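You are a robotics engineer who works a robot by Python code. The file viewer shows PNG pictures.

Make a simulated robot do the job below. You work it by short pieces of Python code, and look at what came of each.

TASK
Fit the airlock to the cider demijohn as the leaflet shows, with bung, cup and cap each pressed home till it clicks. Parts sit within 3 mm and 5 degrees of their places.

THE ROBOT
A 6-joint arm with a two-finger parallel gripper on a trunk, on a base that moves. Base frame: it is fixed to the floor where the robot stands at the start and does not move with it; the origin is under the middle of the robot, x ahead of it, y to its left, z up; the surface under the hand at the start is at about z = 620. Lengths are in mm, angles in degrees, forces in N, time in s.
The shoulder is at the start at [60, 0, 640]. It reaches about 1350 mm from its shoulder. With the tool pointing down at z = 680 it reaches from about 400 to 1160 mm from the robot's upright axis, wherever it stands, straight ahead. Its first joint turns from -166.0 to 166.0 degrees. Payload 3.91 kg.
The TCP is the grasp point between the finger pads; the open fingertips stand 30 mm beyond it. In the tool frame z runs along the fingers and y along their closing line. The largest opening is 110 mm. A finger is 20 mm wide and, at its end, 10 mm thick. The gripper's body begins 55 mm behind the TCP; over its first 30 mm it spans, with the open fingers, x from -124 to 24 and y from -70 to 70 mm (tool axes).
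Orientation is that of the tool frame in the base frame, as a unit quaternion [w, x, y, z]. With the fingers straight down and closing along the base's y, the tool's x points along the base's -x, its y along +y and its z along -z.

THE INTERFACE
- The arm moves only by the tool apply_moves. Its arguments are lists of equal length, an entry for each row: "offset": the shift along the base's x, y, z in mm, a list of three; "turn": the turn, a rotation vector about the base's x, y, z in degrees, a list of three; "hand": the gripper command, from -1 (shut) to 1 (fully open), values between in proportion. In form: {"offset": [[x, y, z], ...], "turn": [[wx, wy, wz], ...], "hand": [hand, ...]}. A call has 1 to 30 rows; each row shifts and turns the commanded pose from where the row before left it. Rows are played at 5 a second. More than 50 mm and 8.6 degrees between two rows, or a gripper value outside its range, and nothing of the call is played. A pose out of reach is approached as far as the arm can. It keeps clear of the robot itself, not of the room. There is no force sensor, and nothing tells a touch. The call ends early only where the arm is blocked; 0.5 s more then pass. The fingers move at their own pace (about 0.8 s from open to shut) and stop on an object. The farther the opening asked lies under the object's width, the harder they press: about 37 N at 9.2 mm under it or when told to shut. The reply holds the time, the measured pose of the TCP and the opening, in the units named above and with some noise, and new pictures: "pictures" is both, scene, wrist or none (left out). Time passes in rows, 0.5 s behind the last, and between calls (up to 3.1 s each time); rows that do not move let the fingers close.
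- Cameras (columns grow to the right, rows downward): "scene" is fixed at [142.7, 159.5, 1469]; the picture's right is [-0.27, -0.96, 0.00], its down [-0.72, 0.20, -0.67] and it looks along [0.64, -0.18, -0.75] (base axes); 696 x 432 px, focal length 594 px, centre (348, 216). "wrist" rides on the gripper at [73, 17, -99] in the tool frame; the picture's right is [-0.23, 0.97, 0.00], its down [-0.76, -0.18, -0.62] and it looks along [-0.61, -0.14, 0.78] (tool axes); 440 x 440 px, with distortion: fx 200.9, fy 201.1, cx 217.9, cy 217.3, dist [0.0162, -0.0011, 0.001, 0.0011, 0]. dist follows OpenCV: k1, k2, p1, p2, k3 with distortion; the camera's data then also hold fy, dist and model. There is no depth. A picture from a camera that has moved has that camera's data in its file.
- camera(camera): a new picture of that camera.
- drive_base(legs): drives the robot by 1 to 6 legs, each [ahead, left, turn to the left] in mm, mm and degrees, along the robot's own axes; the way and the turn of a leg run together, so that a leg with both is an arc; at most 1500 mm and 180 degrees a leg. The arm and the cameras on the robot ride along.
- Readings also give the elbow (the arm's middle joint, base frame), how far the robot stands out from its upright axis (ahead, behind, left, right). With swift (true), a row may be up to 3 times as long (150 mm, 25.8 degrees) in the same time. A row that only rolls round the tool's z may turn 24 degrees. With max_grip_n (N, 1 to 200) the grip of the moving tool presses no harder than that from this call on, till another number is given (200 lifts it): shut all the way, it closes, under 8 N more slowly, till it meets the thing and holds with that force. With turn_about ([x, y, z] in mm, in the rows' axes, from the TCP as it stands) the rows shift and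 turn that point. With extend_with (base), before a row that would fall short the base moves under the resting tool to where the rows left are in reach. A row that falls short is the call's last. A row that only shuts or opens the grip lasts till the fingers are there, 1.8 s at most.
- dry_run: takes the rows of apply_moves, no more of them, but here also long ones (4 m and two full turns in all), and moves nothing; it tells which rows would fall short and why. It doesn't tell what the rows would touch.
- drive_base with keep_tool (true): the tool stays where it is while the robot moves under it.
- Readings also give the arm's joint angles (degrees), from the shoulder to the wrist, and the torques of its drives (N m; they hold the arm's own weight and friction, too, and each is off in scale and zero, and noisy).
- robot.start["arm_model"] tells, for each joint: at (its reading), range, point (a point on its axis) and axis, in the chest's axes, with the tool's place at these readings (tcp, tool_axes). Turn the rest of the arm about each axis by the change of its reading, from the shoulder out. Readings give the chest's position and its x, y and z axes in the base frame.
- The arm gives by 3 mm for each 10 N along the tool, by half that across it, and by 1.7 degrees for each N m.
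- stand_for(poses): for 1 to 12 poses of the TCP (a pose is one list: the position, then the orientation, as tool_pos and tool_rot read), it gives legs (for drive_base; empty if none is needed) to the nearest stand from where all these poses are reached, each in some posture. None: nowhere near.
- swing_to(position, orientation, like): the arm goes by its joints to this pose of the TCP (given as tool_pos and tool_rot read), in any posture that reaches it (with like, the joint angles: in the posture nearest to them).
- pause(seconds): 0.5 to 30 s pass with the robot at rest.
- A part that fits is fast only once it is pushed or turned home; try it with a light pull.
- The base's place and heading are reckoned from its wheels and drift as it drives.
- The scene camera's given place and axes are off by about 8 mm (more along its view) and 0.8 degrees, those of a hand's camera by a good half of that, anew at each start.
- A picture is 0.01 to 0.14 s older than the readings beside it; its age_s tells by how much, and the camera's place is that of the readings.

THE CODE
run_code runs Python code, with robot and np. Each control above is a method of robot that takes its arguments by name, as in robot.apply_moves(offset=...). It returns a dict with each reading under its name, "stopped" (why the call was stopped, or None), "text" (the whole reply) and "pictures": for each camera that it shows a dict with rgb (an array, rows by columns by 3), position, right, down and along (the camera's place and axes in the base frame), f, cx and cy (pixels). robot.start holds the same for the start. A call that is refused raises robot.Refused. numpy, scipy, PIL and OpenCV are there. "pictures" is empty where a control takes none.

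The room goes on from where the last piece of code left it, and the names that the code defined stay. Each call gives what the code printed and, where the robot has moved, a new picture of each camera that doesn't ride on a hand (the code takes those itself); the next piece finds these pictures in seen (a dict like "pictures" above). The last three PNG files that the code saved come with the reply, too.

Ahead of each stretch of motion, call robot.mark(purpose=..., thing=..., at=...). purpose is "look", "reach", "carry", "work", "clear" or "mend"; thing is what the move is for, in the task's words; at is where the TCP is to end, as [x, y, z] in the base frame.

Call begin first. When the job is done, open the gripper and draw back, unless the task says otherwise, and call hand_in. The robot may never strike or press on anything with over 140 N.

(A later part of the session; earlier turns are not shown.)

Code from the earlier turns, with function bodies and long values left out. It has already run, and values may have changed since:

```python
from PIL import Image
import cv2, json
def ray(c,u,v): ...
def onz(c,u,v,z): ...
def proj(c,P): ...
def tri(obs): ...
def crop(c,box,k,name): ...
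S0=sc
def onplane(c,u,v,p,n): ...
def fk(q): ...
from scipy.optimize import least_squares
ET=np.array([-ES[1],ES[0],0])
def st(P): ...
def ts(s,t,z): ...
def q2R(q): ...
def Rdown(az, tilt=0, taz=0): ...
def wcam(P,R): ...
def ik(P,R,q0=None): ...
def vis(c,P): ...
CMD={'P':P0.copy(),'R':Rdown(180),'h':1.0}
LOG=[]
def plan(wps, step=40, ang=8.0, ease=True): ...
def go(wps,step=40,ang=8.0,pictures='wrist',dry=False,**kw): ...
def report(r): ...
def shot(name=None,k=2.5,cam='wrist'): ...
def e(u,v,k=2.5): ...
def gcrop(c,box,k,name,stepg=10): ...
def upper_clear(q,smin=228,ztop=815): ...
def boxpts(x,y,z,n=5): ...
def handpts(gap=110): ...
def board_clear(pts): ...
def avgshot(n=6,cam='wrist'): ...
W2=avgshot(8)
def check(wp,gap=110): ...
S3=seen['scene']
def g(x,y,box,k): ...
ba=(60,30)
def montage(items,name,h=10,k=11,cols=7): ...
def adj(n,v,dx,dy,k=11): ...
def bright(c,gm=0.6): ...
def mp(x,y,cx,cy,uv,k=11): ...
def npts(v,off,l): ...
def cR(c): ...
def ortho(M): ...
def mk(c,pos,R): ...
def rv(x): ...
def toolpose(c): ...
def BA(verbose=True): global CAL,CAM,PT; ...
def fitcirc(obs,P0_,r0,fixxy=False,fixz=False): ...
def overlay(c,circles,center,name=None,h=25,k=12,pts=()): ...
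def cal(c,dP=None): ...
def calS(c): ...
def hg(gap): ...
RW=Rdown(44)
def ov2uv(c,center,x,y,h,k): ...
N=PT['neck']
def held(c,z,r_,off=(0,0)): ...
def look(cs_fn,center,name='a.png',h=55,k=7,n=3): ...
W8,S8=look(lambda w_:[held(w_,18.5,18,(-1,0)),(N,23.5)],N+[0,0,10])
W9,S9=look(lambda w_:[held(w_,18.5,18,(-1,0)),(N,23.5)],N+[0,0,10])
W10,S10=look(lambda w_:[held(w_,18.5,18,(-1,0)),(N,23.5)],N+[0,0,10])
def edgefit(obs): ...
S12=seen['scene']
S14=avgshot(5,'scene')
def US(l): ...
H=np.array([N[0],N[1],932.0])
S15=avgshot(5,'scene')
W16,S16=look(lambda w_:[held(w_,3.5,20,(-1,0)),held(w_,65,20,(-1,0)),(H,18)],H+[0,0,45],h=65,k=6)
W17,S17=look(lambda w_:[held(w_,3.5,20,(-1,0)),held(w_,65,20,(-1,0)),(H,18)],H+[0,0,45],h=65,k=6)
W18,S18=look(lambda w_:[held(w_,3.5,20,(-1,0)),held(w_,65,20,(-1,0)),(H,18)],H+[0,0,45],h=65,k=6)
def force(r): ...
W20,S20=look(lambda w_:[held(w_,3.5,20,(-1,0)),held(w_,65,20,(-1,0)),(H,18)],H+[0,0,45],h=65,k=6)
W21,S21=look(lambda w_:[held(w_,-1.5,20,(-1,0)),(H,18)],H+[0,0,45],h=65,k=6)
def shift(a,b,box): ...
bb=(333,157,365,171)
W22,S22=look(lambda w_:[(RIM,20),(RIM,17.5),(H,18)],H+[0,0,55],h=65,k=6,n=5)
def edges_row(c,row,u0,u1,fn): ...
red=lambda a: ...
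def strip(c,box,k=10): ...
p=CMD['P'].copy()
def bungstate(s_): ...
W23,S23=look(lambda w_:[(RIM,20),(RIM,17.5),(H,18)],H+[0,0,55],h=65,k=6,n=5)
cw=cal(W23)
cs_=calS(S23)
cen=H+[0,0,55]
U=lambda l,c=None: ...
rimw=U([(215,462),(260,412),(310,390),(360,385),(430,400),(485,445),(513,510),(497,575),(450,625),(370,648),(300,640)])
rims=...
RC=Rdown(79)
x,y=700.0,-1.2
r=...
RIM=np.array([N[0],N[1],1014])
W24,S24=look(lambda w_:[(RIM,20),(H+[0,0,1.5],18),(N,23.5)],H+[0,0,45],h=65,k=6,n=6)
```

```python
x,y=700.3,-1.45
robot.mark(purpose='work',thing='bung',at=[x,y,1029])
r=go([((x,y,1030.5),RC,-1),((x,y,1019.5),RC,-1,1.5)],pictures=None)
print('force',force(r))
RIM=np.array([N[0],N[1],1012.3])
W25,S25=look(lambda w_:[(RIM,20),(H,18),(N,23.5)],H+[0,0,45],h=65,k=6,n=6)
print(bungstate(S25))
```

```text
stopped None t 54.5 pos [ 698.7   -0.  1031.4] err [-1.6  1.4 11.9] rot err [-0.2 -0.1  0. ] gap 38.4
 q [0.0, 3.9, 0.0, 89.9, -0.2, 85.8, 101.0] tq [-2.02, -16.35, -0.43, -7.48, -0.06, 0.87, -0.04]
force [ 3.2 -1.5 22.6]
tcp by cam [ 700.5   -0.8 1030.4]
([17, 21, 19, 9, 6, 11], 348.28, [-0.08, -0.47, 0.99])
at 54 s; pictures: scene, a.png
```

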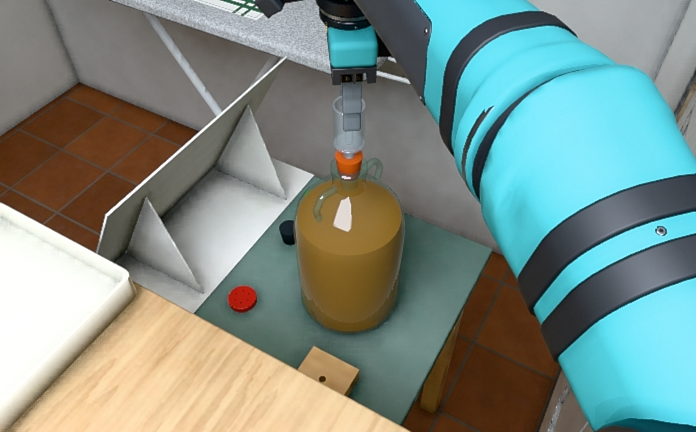

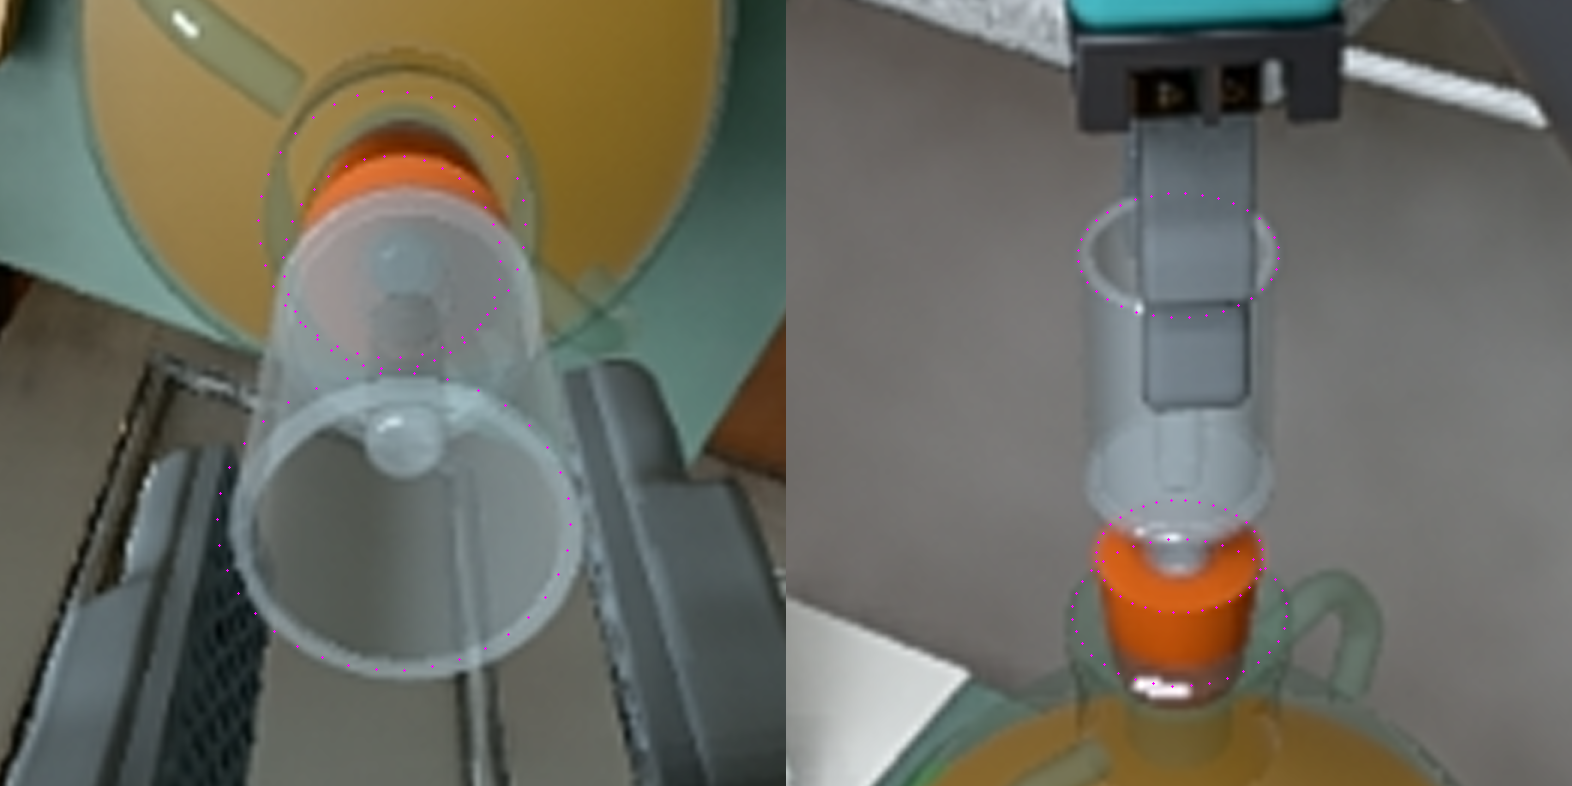

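```python
robot.mark(purpose='work',thing='bung',at=[x,y,1032])
r=go([((x,y,1028.5),RC,-1,3),((x,y,1032),RC,-1,1.2)],pictures=None)
print('force',force(r))
W26,S26=look(lambda w_:[(RIM,20),(H,18),(N,23.5)],H+[0,0,45],h=65,k=6,n=6)
print(bungstate(S26))
```

```text
stopped None t 56.1 pos [ 699.7   -1.8 1033.5] err [-0.6 -0.4  1.5] rot err [0.  0.2 0.1] gap 38.4
 q [0.1, 4.0, 0.0, 89.6, 0.0, 86.4, 100.9] tq [-0.39, -30.58, -0.73, -20.89, -0.31, 0.21, -0.19]
force [ 0.3 -0.1 -1.1]
tcp by cam [ 701.    -1.  1032.6]
([13, 12, 6, 1, 2, 10], 348.2, [-0.07, -1.55, 0.98])
at 56 s; pictures: scene, a.png
```

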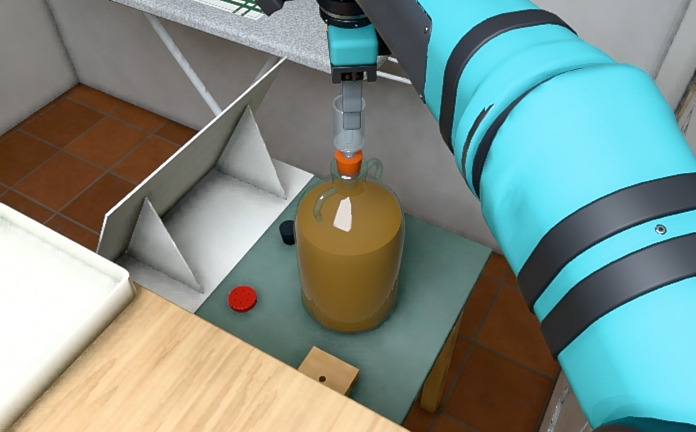

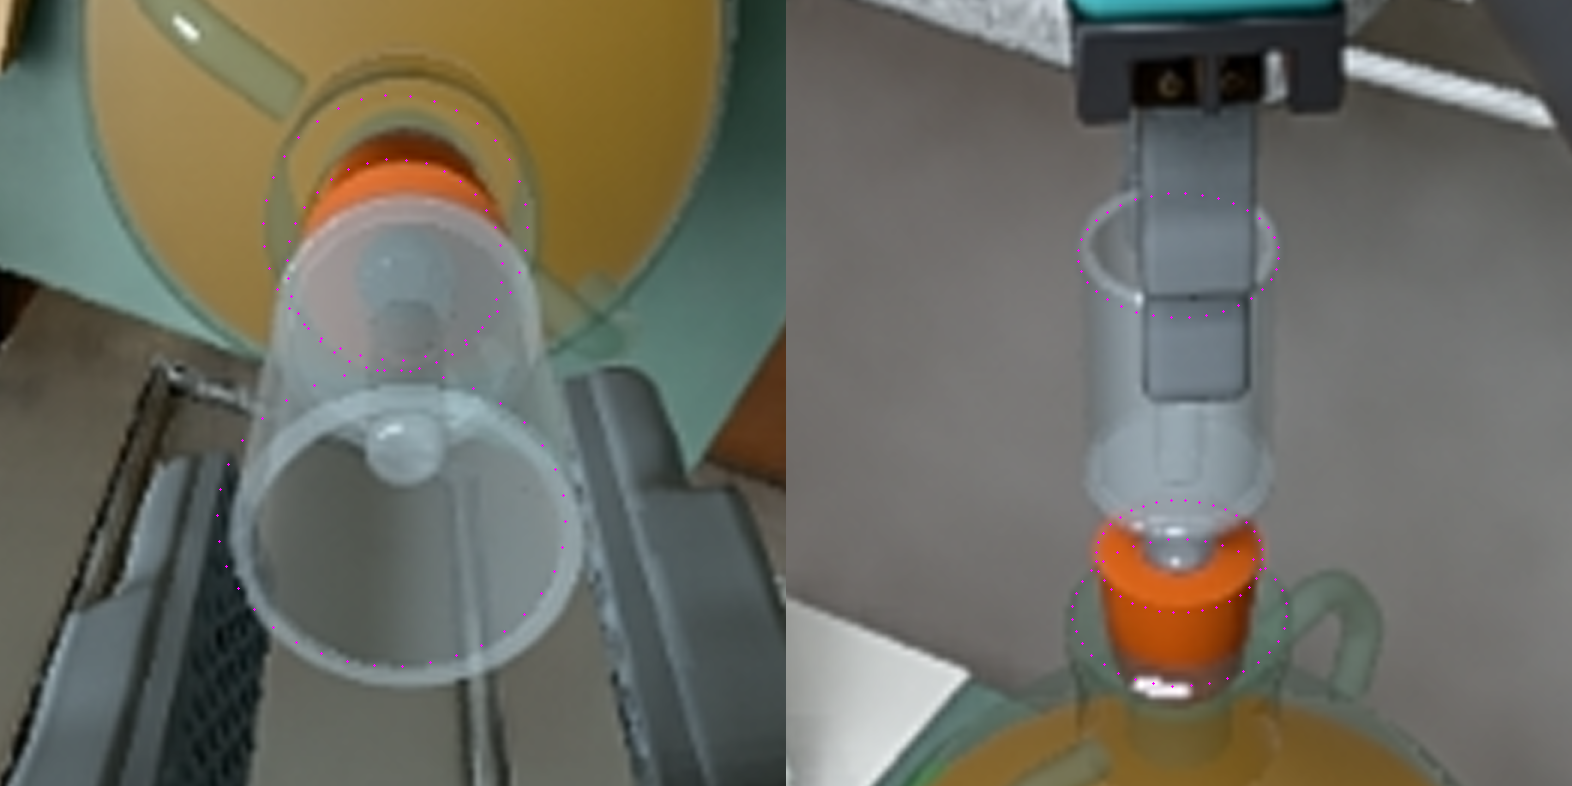

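```python
def redge(s_,rows,u0=355,u1=369):
    o=[]
    for r_ in rows:
        a=red(s_['rgb'][r_,u0:u1].astype(float));lo=np.median(a[-2:]);hi=a[1];th=lo+.45*(hi-lo)
        for i in range(len(a)-1,0,-1):
            if a[i]<th<=a[i-1]: o.append(u0+i-(th-a[i])/(a[i-1]-a[i]));break
    return round(float(np.mean(o)),2)
def ledge(s_,rows,u0=330,u1=344):
    o=[]
    for r_ in rows:
        a=red(s_['rgb'][r_,u0:u1].astype(float));lo=np.median(a[:2]);hi=a[-2];th=lo+.45*(hi-lo)
        for i in range(len(a)-1):
            if a[i]<th<=a[i+1]: o.append(u0+i+(th-a[i])/(a[i+1]-a[i]));break
    return round(float(np.mean(o)),2) if o else None
def bedge(s_,cols=range(347,354)):
    o=[]
    for c_ in cols:
        a=s_['rgb'][178:185,c_].astype(float);a=a[:,0]-a[:,1];o.append(a)
    return np.mean(o,0).round(1).tolist()
ALL=dict(S8=S8,S9=S9,S10=S10,S14=S14,S15=S15,S16=S16,S17=S17,S18=S18,S20=S20,S21=S21,S22=S22,S23=S23,S24=S24,S25=S25,S26=S26)
for nm,s_ in ALL.items():
    print(nm,'R',redge(s_,range(156,162)),redge(s_,range(163,170)),'L',ledge(s_,range(163,170)),bedge(s_),'handle',shift(S14,s_,(368,154,388,182))[:2])
Image.fromarray(np.vstack([np.hstack([strip(s_,(328,140,370,188),8) for s_ in l]) for l in((S8,S9,S10,S14,S16),(S17,S20,S23,S24,S25))])).save('a.png')
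```

```text
S8 R 362.4 360.75 L None [16.0, 19.1, 16.4, 8.9, 6.1, 10.4, 14.4] handle [0.02, -0.02]
S9 R 361.86 360.27 L None [15.7, 19.4, 16.3, 8.6, 6.0, 10.3, 14.9] handle [0.0, -0.01]
S10 R 361.87 360.25 L None [15.3, 19.1, 17.0, 9.3, 5.9, 10.4, 15.1] handle [0.01, -0.03]
S14 R 361.71 360.17 L 336.93 [20.6, 24.0, 20.9, 11.6, 7.0, 10.4, 15.1] handle [0.0, 0.0]
S15 R 361.69 360.17 L 336.93 [20.7, 23.7, 21.0, 12.0, 7.6, 11.1, 15.4] handle [0.0, 0.04]
S16 R 361.66 360.19 L 336.94 [20.6, 23.7, 21.1, 11.7, 7.3, 10.4, 15.4] handle [0.0, -0.02]
S17 R 361.79 360.16 L 336.94 [20.4, 24.0, 22.7, 14.3, 8.7, 11.4, 15.4] handle [-0.01, -0.02]
S18 R 361.35 360.05 L 337.37 [14.0, 10.3, 4.6, 0.1, 2.9, 10.3, 15.3] handle [-0.01, 0.01]
S20 R 361.77 360.18 L 336.86 [20.9, 25.3, 25.3, 17.4, 11.0, 12.7, 15.7] handle [0.01, -0.02]
S21 R 361.02 359.63 L 336.83 [15.3, 12.9, 6.6, 0.9, 2.6, 9.9, 15.0] handle [-0.02, -0.02]
S22 R 361.78 360.29 L 337.2 [19.0, 19.6, 14.3, 5.3, 4.3, 10.4, 15.3] handle [-0.01, 0.0]
S23 R 361.81 359.93 L 336.98 [12.7, 12.1, 7.6, 2.0, 3.4, 10.0, 15.0] handle [0.02, 0.02]
S24 R 361.33 359.93 L 336.95 [16.3, 15.1, 10.1, 3.1, 3.7, 10.9, 15.4] handle [0.01, 0.0]
S25 R 361.56 359.99 L 336.92 [20.7, 22.7, 19.0, 9.3, 5.9, 11.0, 15.6] handle [0.02, -0.02]
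S26 R 361.18 359.85 L 336.96 [16.0, 13.7, 6.4, 0.9, 2.6, 10.0, 15.0] handle [0.01, 0.01]
at 56 s; pictures: a.png
```

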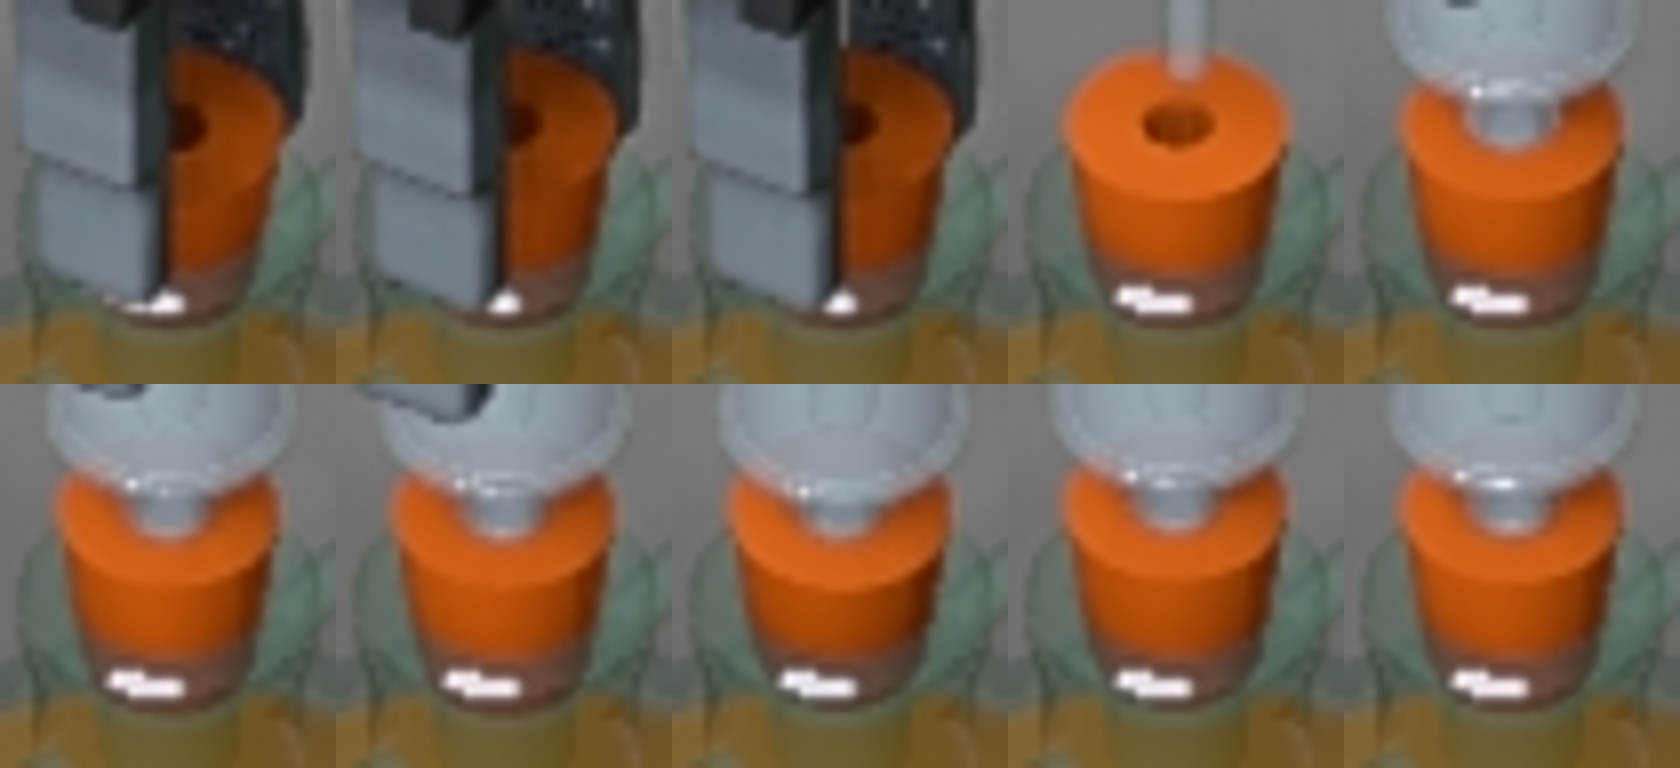

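```python
x,y=700.3,-1.6
robot.mark(purpose='mend',thing='bung',at=[x,y,1029])
r=go([((x,y,1072),RC,-1,14),((x,y,1072),RC,-1),((x,y,1050),RC,-1,11),((x,y,1033),RC,-1,6)],pictures=None)
print('force',force(r))
W27,S27=look(lambda w_:[(RIM+[0,0,3.5],20),(H+[0,0,3.5],18),(N,23.5)],H+[0,0,45],h=65,k=6,n=6)
def bs2(s_):
    R_=redge(s_,range(163,170));L_=ledge(s_,range(163,170));return 'centre %.2f (home 348.55)'%((R_+L_)/2),bedge(s_)
print(bs2(S27))
```

```text
stopped None t 58.3 pos [ 699.    -1.4 1033.8] err [-1.3  0.2  0.8] rot err [0.  0.2 0.1] gap 38.4
 q [0.1, 3.9, 0.0, 89.5, 0.0, 86.5, 100.9] tq [-0.32, -29.95, -0.73, -20.45, -0.32, 0.04, -0.19]
force [-0.4  0.  -0.2]
tcp by cam [ 699.9   -0.5 1034. ]
('centre 348.52 (home 348.55)', [13.0, 9.0, 3.7, 0.3, 3.0, 10.3, 15.3])
at 58 s; pictures: scene, a.png
```

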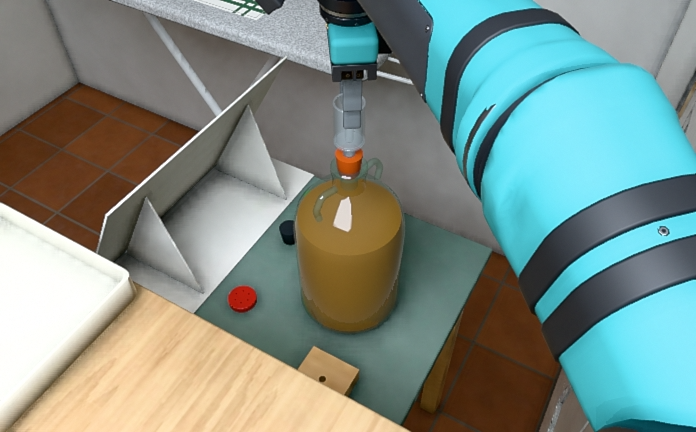

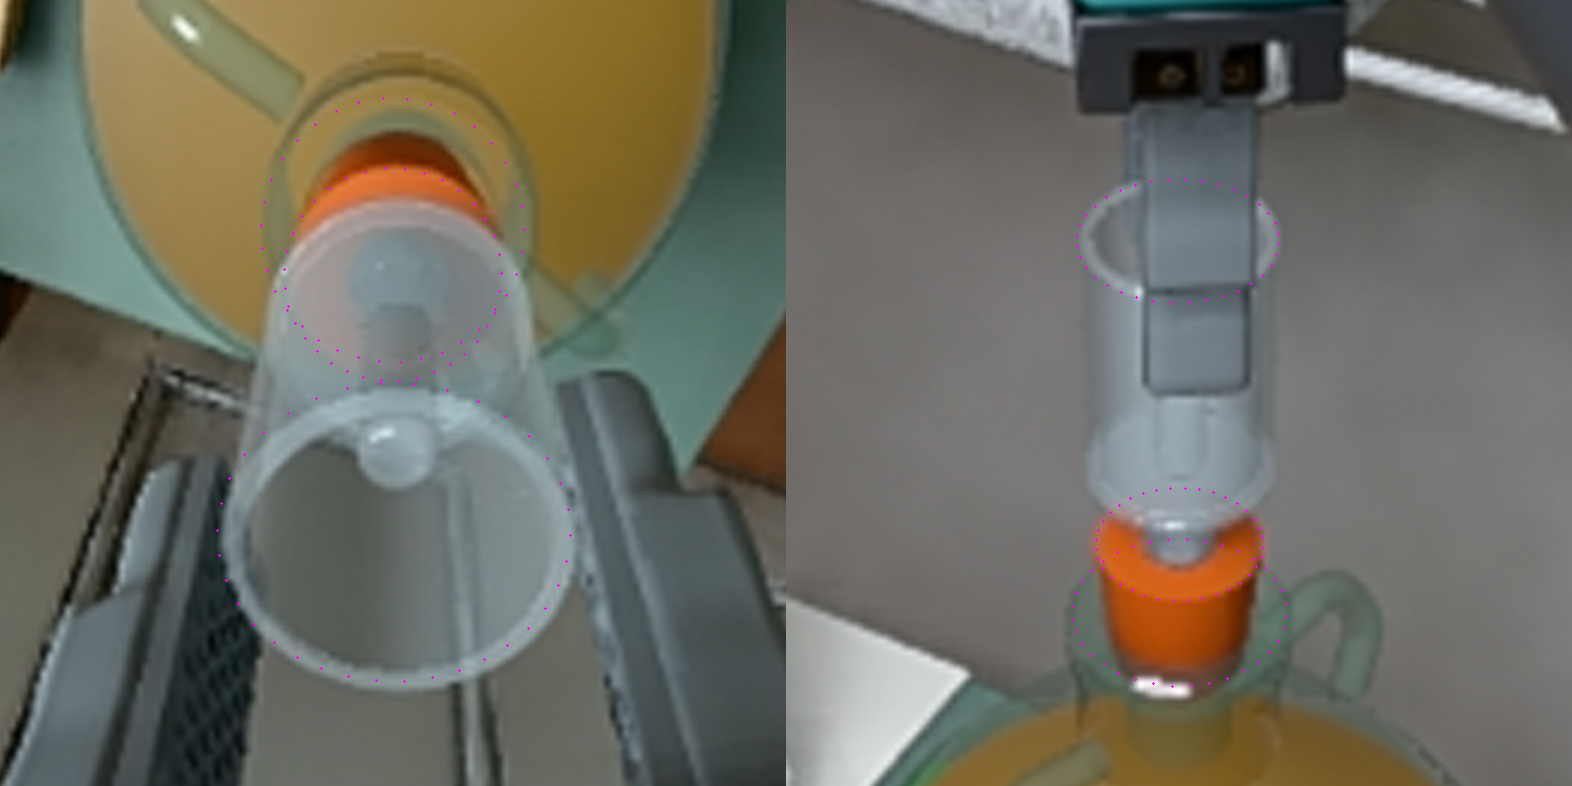

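```python
robot.mark(purpose='work',thing='bung',at=[x,y,1029])
r=go([((700.75,-1.65,1031),RC,-1,2.1),((701.0,-1.65,1022.5),RC,-1,1.5)],pictures=None)
print('force',force(r))
W28,S28=look(lambda w_:[(RIM,20),(H,18),(N,23.5)],H+[0,0,45],h=65,k=6,n=6)
print(bs2(S28),bs2(S14))
```

```text
stopped None t 59.9 pos [ 698.9   -0.4 1031. ] err [-2.1  1.2  8.5] rot err [-0.2  0.   0.1] gap 38.4
 q [0.1, 4.0, 0.0, 89.9, -0.1, 86.1, 101.0] tq [-1.1, -19.69, -0.81, -10.84, -0.37, 0.1, -0.18]
force [ 0.  -0.  16.8]
tcp by cam [ 700.     0.6 1031.2]
('centre 348.49 (home 348.55)', [19.9, 24.3, 22.7, 14.6, 9.1, 11.4, 15.0]) ('centre 348.55 (home 348.55)', [20.6, 24.0, 20.9, 11.6, 7.0, 10.4, 15.1])
at 60 s; pictures: scene, a.png
```

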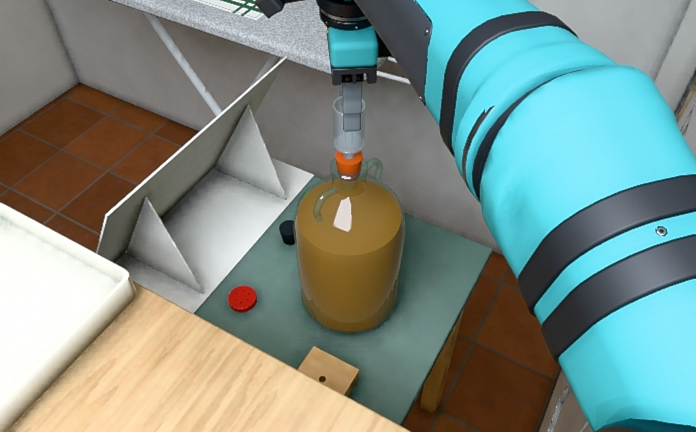

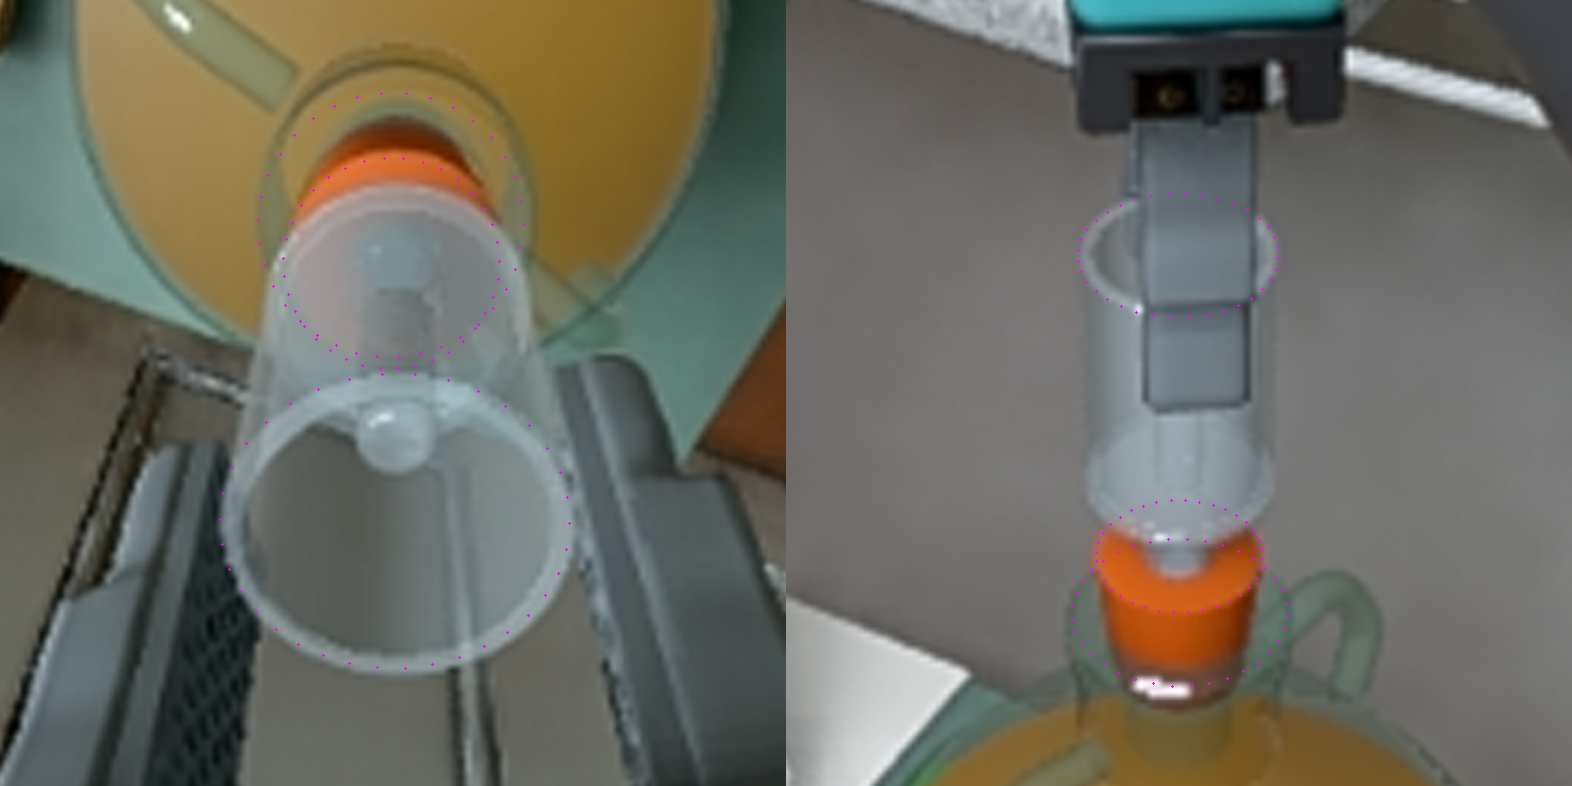

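```python
r=go([((701.4,-1.65,1016.0),RC,-1,1.3)],pictures=None)
print('force',force(r))
W29,S29=look(lambda w_:[(RIM,20),(H,18),(N,23.5)],H+[0,0,45],h=65,k=6,n=6)
print(bs2(S29),bs2(S14))
```

```text
stopped None t 61.3 pos [ 700.4   -0.4 1027.2] err [-1.   1.2 11.2] rot err [0.  0.  0.3] gap 38.2
 q [0.1, 4.0, 0.0, 90.1, 0.0, 85.6, 100.6] tq [-1.77, -13.36, -0.91, -6.23, -0.22, 0.16, -0.05]
force [-0.1 -0.9 25.7]
tcp by cam [ 700.8   -0.1 1029. ]
('centre 348.54 (home 348.55)', [20.4, 23.7, 21.1, 12.0, 7.4, 11.0, 15.1]) ('centre 348.55 (home 348.55)', [20.6, 24.0, 20.9, 11.6, 7.0, 10.4, 15.1])
at 61 s; pictures: scene, a.png
```

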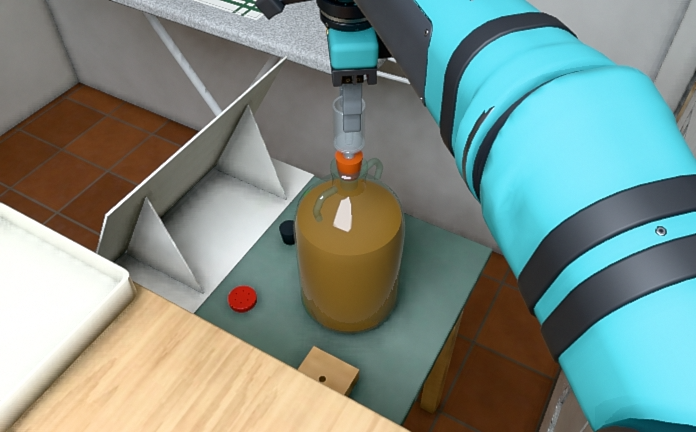

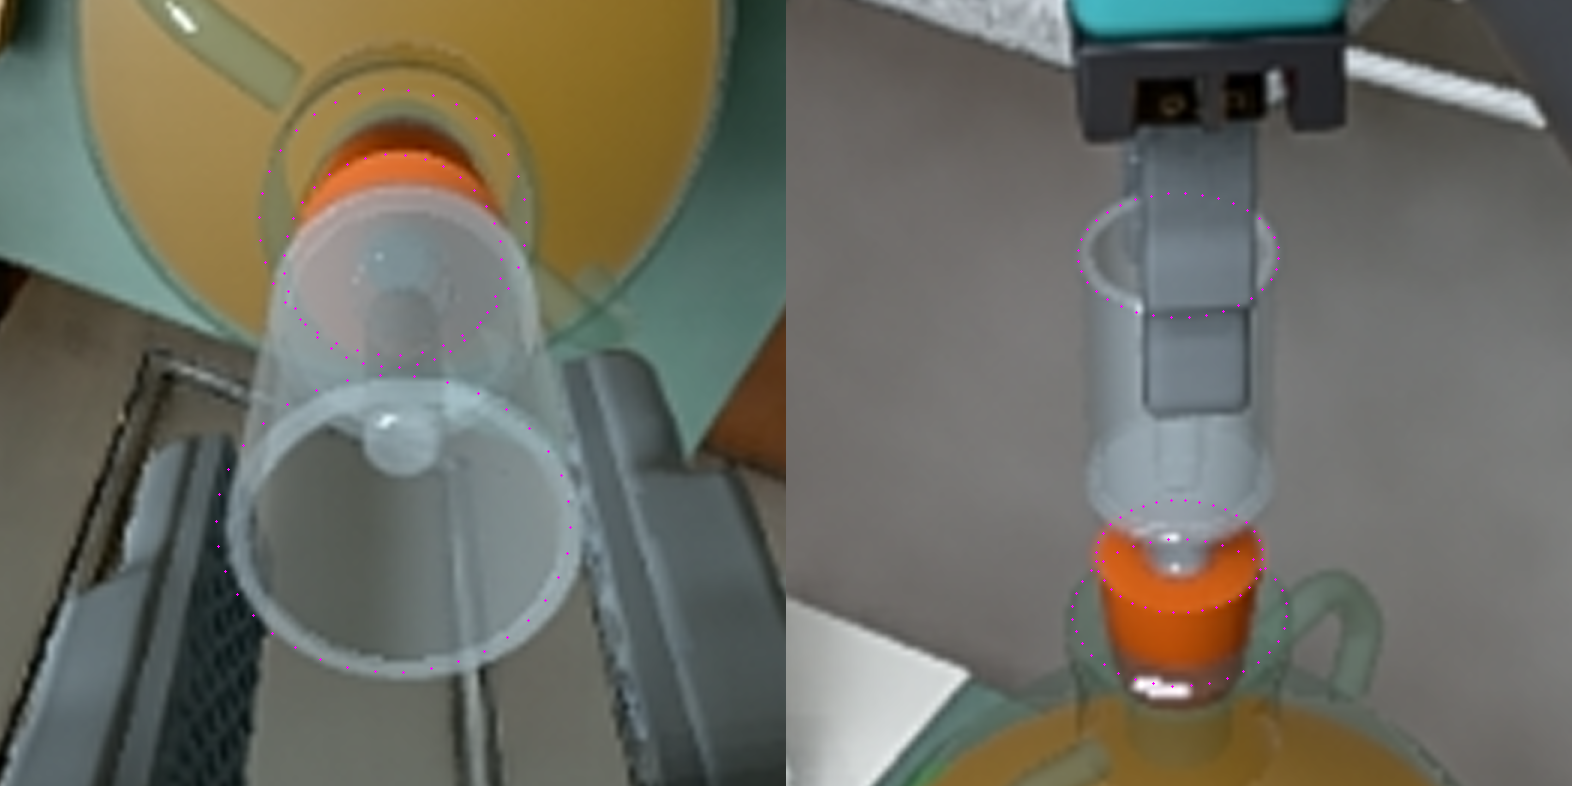

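```python
robot.mark(purpose='work',thing='bung',at=[700.3,-1.6,1029])
r=go([((700.5,-1.7,1026),RC,-1,2.5),((700.3,-1.7,1029.5),RC,-1,1.2)],pictures=None)
print('force',force(r))
W30,S30=look(lambda w_:[(RIM,20),(H,18),(N,23.5)],H+[0,0,45],h=65,k=6,n=6)
print(bs2(S30),bs2(S14))
```

```text
stopped None t 63.1 pos [ 700.4   -0.7 1027.2] err [ 0.1  1.  -2.3] rot err [ 0.2 -0.1  0.1] gap 38.5
 q [0.2, 3.8, 0.0, 90.2, 0.1, 85.6, 100.8] tq [0.23, -34.49, -0.79, -23.05, -0.82, 0.79, -0.11]
force [ 3.1  2.1 -5.8]
tcp by cam [ 699.3   -1.  1028.1]
('centre 348.50 (home 348.55)', [20.7, 23.7, 21.1, 12.0, 6.9, 10.6, 15.3]) ('centre 348.55 (home 348.55)', [20.6, 24.0, 20.9, 11.6, 7.0, 10.4, 15.1])
at 63 s; pictures: scene, a.png
```

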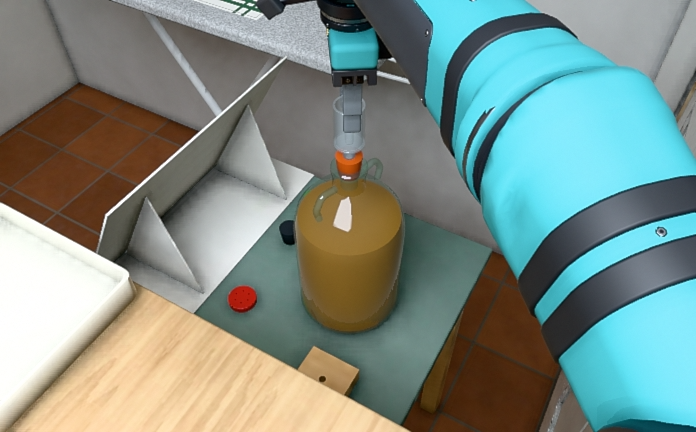

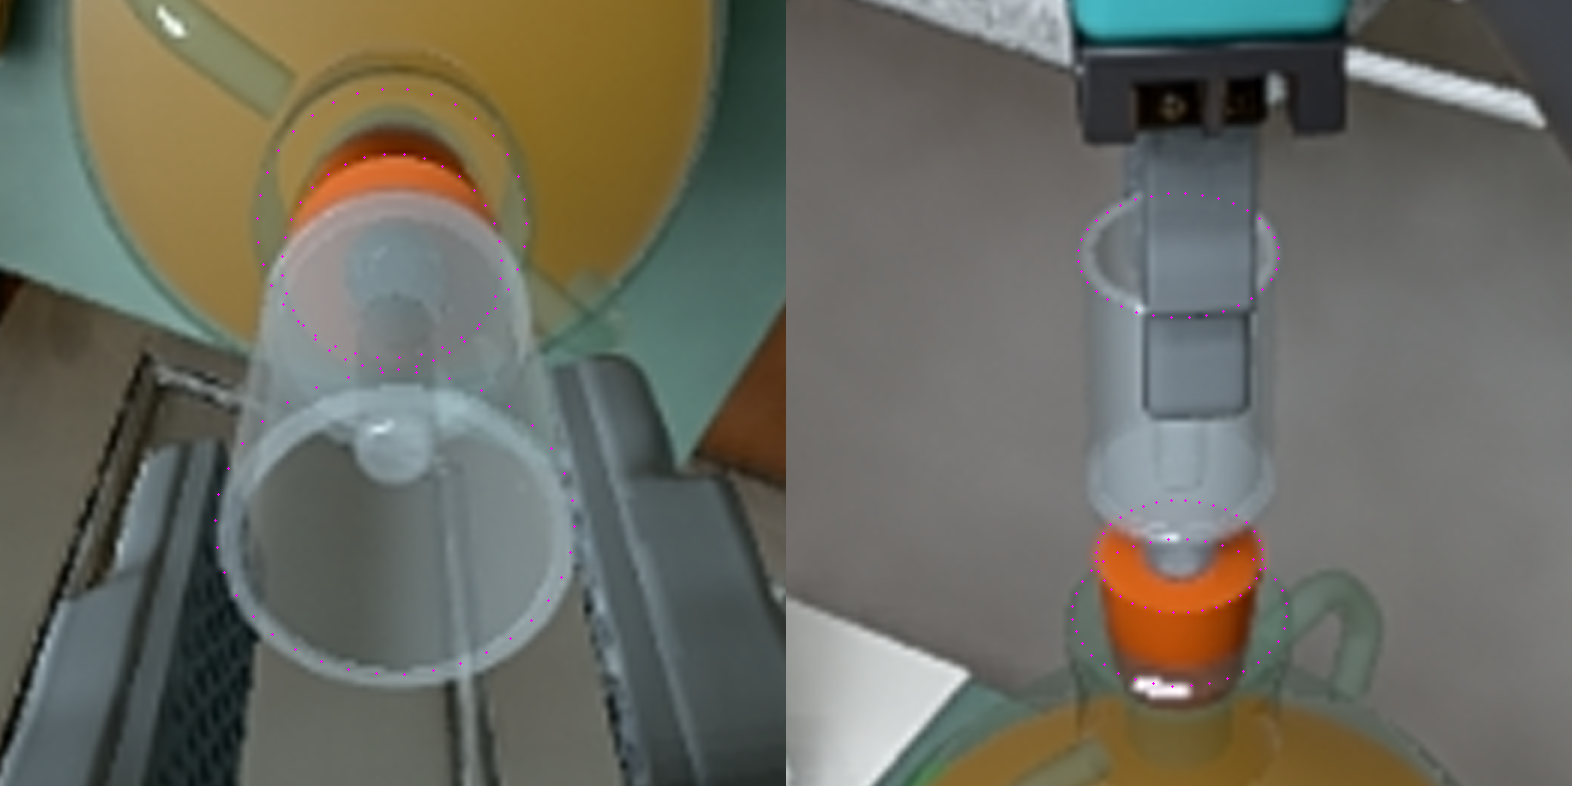

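```python
c3=CAM['W3'];G=lambda l:[g(x_,y_,(255,75),22) for x_,y_ in l]
bot=G([(228,400),(245,320),(290,255),(340,222),(390,217),(235,470),(270,520)]);top=G([(360,590),(450,645),(550,605),(630,510),(660,420),(635,340)]);flat=G([(400,480),(410,570),(470,612),(560,560),(605,450),(580,370),(500,345),(430,390)])
def f(x):
    o=[]
    for pts,z,r_ in((bot,619,x[2]),(top,x[3],x[2]),(flat,x[4],x[5])): o+=[np.linalg.norm(onz(c3,*uv,z)[:2]-x[:2])-r_ for uv in pts]
    return o
s_=least_squares(f,[900,20,13,665,670,9]);print(s_.x,np.std(s_.fun));F=np.array([s_.x[0],s_.x[1],s_.x[4]]);print(st(F))
print('black',st(onz(c3,*e(590,252),651)))
Sc=CAM['S']
print('gusset tops',[st(onplane(Sc,*g(x_,y_,ba,4),PT[n],ET)) for (x_,y_),n in(((345,668),'g1'),((753,298),'g2'))],[st(onz(Sc,*g(x_,y_,ba,4),620)) for x_,y_ in((265,887),(622,552))])
print('board corner',st(tri([(Sc,*g(185,738,ba,4)),(cal(W2),*e(214,572))])[0]),tri([(Sc,*g(185,738,ba,4)),(cal(W2),*e(214,572))])[1])
for z in (893,900): print([st(onz(c3,*e(u,v),z)) for u,v in((0,148),(400,85),(820,8))],st(onz(Sc,*g(905,105,ba,4),z)))
for a_,b_ in (((361,81),(1075,365)),((447,88),(1045,560))):
    P,res=tri([(Sc,*a_),(c3,*e(*b_))]);print('iron',st(P),res)
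overlay(Sc,[([F[0],F[1],619],s_.x[2]),([F[0],F[1],s_.x[3]],s_.x[2]),(F,s_.x[5])],F,'a.png',h=25,k=14)
```

```text
[896.8  18.4  13.  670.  674.5   8.9] 0.4315342066861132
[ 659.8 -607.7  674.5]
black [ 658.5 -534.   651. ]
gusset tops [array([ 776.4, -361.3,  823.2]), array([ 778.1, -612.6,  824.4])] [array([ 894.6, -362.1,  620. ]), array([ 894.2, -613.8,  620. ])]
board corner [ 748.  -277.3  880.7] [0.4, 0.4]
[array([ 744.9, -337. ,  893. ]), array([ 744.8, -468. ,  893. ]), array([ 745.4, -588.8,  893. ])] [ 739.8 -681.5  893. ]
[array([ 744.2, -343. ,  900. ]), array([ 744.2, -469.5,  900. ]), array([ 744.7, -586.2,  900. ])] [ 733.2 -672.8  900. ]
iron [ 620.1 -731.1  861.3] [6.0, 6.0]
iron [ 489.1 -788.3  853.5] [1.3, 1.3]
at 63 s; pictures: a.png
```

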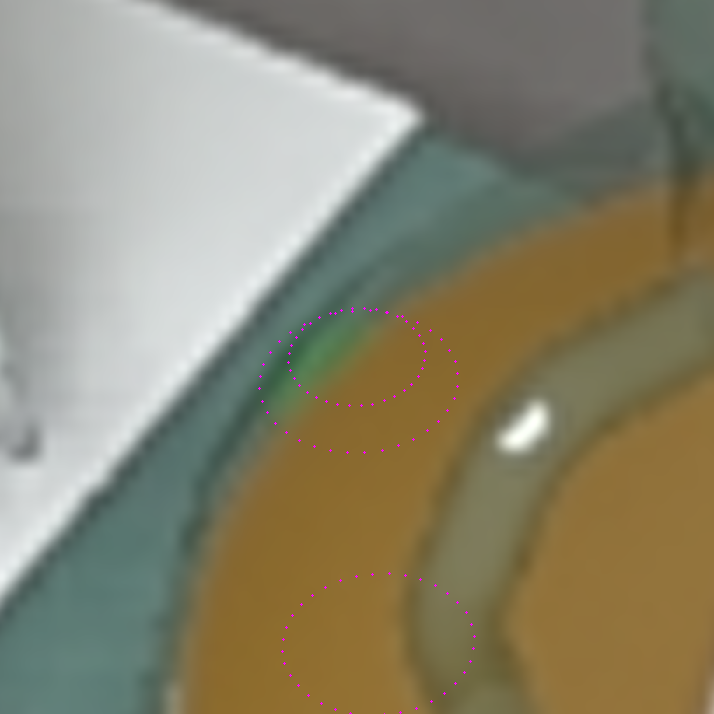

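```python
def edgefit2(obs,s0):
    def f(x):
        o=[]
        for c,uv in obs:
            O,d=ray(c,*uv);O=st(O);d=st(d);n=np.cross([1,0,0],d);n/=np.linalg.norm(n);o.append((np.array([s0,x[0],x[1]])-O)@n)
        return o
    s_=least_squares(f,[-740,850]);return s_.x,s_.fun
print('rack',edgefit2([(Sc,(378,73)),(Sc,(438,88)),(c3,e(1040,525)),(c3,e(1098,375))],550))
print('iron',edgefit2([(Sc,(110,0)),(Sc,(345,77)),(c3,e(1052,305)),(c3,e(1098,205))],700))
c2=cal(W2)
print('tray corner',st(tri([(Sc,(130,270)),(c2,e(190,672))])[0]),tri([(Sc,(130,270)),(c2,e(190,672))])[1])
def drawarm(c,q,name,k=2):
    im=cv2.resize(c['rgb'],None,fx=k,fy=k,interpolation=cv2.INTER_CUBIC);tcp,R,p=fk(q)
    d=(p[4]-p[5]);d/=np.linalg.norm(d)
    for s_,r_ in FA:
        P=p[5]+d*s_;v=P-c['position'];v/=np.linalg.norm(v);a=np.cross(v,d);a/=np.linalg.norm(a)
        for Q in(P-a*r_,P,P+a*r_):
            u=(proj(c,Q)[0]+.5)*k;cv2.circle(im,(int(u[0]),int(u[1])),4,(255,0,255),-1)
    for Q in BOXC:
        u=(proj(c,tcp+R@Q)[0]+.5)*k;cv2.circle(im,(int(u[0]),int(u[1])),3,(255,255,0),-1)
    Image.fromarray(im).save(name)
FA=[(0,48),(50,42),(100,46),(150,50),(200,56),(250,58),(300,58),(350,58)]
BOXC=np.array([[a_,b_,c_] for a_ in(-124,-70) for b_ in(-48,48) for c_ in(-55,-140)])
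L={tuple(np.round(x_['tool_pos']).astype(int)):x_ for x_ in LOG}
drawarm(calS(S12),[-9.8,-4.2,0.0,126.3,0.0,58.0,145.7],'a.png')
drawarm(calS(S0),robot.start['joint angles'],'b.png')
drawarm(calS(S3),[-6.5,16.2,0.0,77.2,0.1,86.5,136.5],'c.png')
```

```text
rack (array([-737. ,  881.4]), array([-4.2,  2.8,  5.3, -3.9]))
iron (array([-722.,  855.]), array([-2.6,  2.5,  0.3, -0.2]))
Traceback (most recent call last):
  File "code50", line 12, in <module>
    print('tray corner',st(tri([(Sc,(130,270)),(c2,e(190,672))])[0]),tri([(Sc,(130,270)),(c2,e(190,672))])[1])
                           ~~~^^^^^^^^^^^^^^^^^^^^^^^^^^^^^^^^^^
  File "code2", line 20, in tri
    rs=[ray(*o) for o in obs]
        ~~~^^^^
TypeError: ray() missing 1 required positional argument: 'v'
at 63 s; pictures: none, as the robot has not moved
```

```python
P,res=tri([(Sc,130,270),(c2,*e(190,672))]);print('tray corner',st(P),res)
def drawarm(c,q,name,k=2):
    im=cv2.resize(c['rgb'],None,fx=k,fy=k,interpolation=cv2.INTER_CUBIC);tcp,R,p=fk(q)
    d=(p[4]-p[5]);d/=np.linalg.norm(d)
    for s_,r_ in FA:
        P=p[5]+d*s_;v=P-c['position'];v/=np.linalg.norm(v);a=np.cross(v,d);a/=np.linalg.norm(a)
        for Q in(P-a*r_,P,P+a*r_):
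            u=(proj(c,Q)[0]+.5)*k;cv2.circle(im,(int(u[0]),int(u[1])),4,(255,0,255),-1)
    for Q in BOXC:
        u=(proj(c,tcp+R@Q)[0]+.5)*k;cv2.circle(im,(int(u[0]),int(u[1])),3,(255,255,0),-1)
    Image.fromarray(im).save(name)
FA=[(0,48),(50,42),(100,46),(150,50),(200,56),(250,58),(300,58),(350,58)]
BOXC=np.array([[a_,b_,c_] for a_ in(-124,-70) for b_ in(-48,48) for c_ in(-55,-140)])
drawarm(calS(S12),[-9.8,-4.2,0.0,126.3,0.0,58.0,145.7],'a.png')
drawarm(calS(S0),robot.start['joint angles'],'b.png')
drawarm(calS(S3),[-6.5,16.2,0.0,77.2,0.1,86.5,136.5],'c.png')
```

```text
tray corner [ 672.4 -232.2  862.3] [2.9, 2.9]
at 63 s; pictures: a.png, b.png, c.png
```

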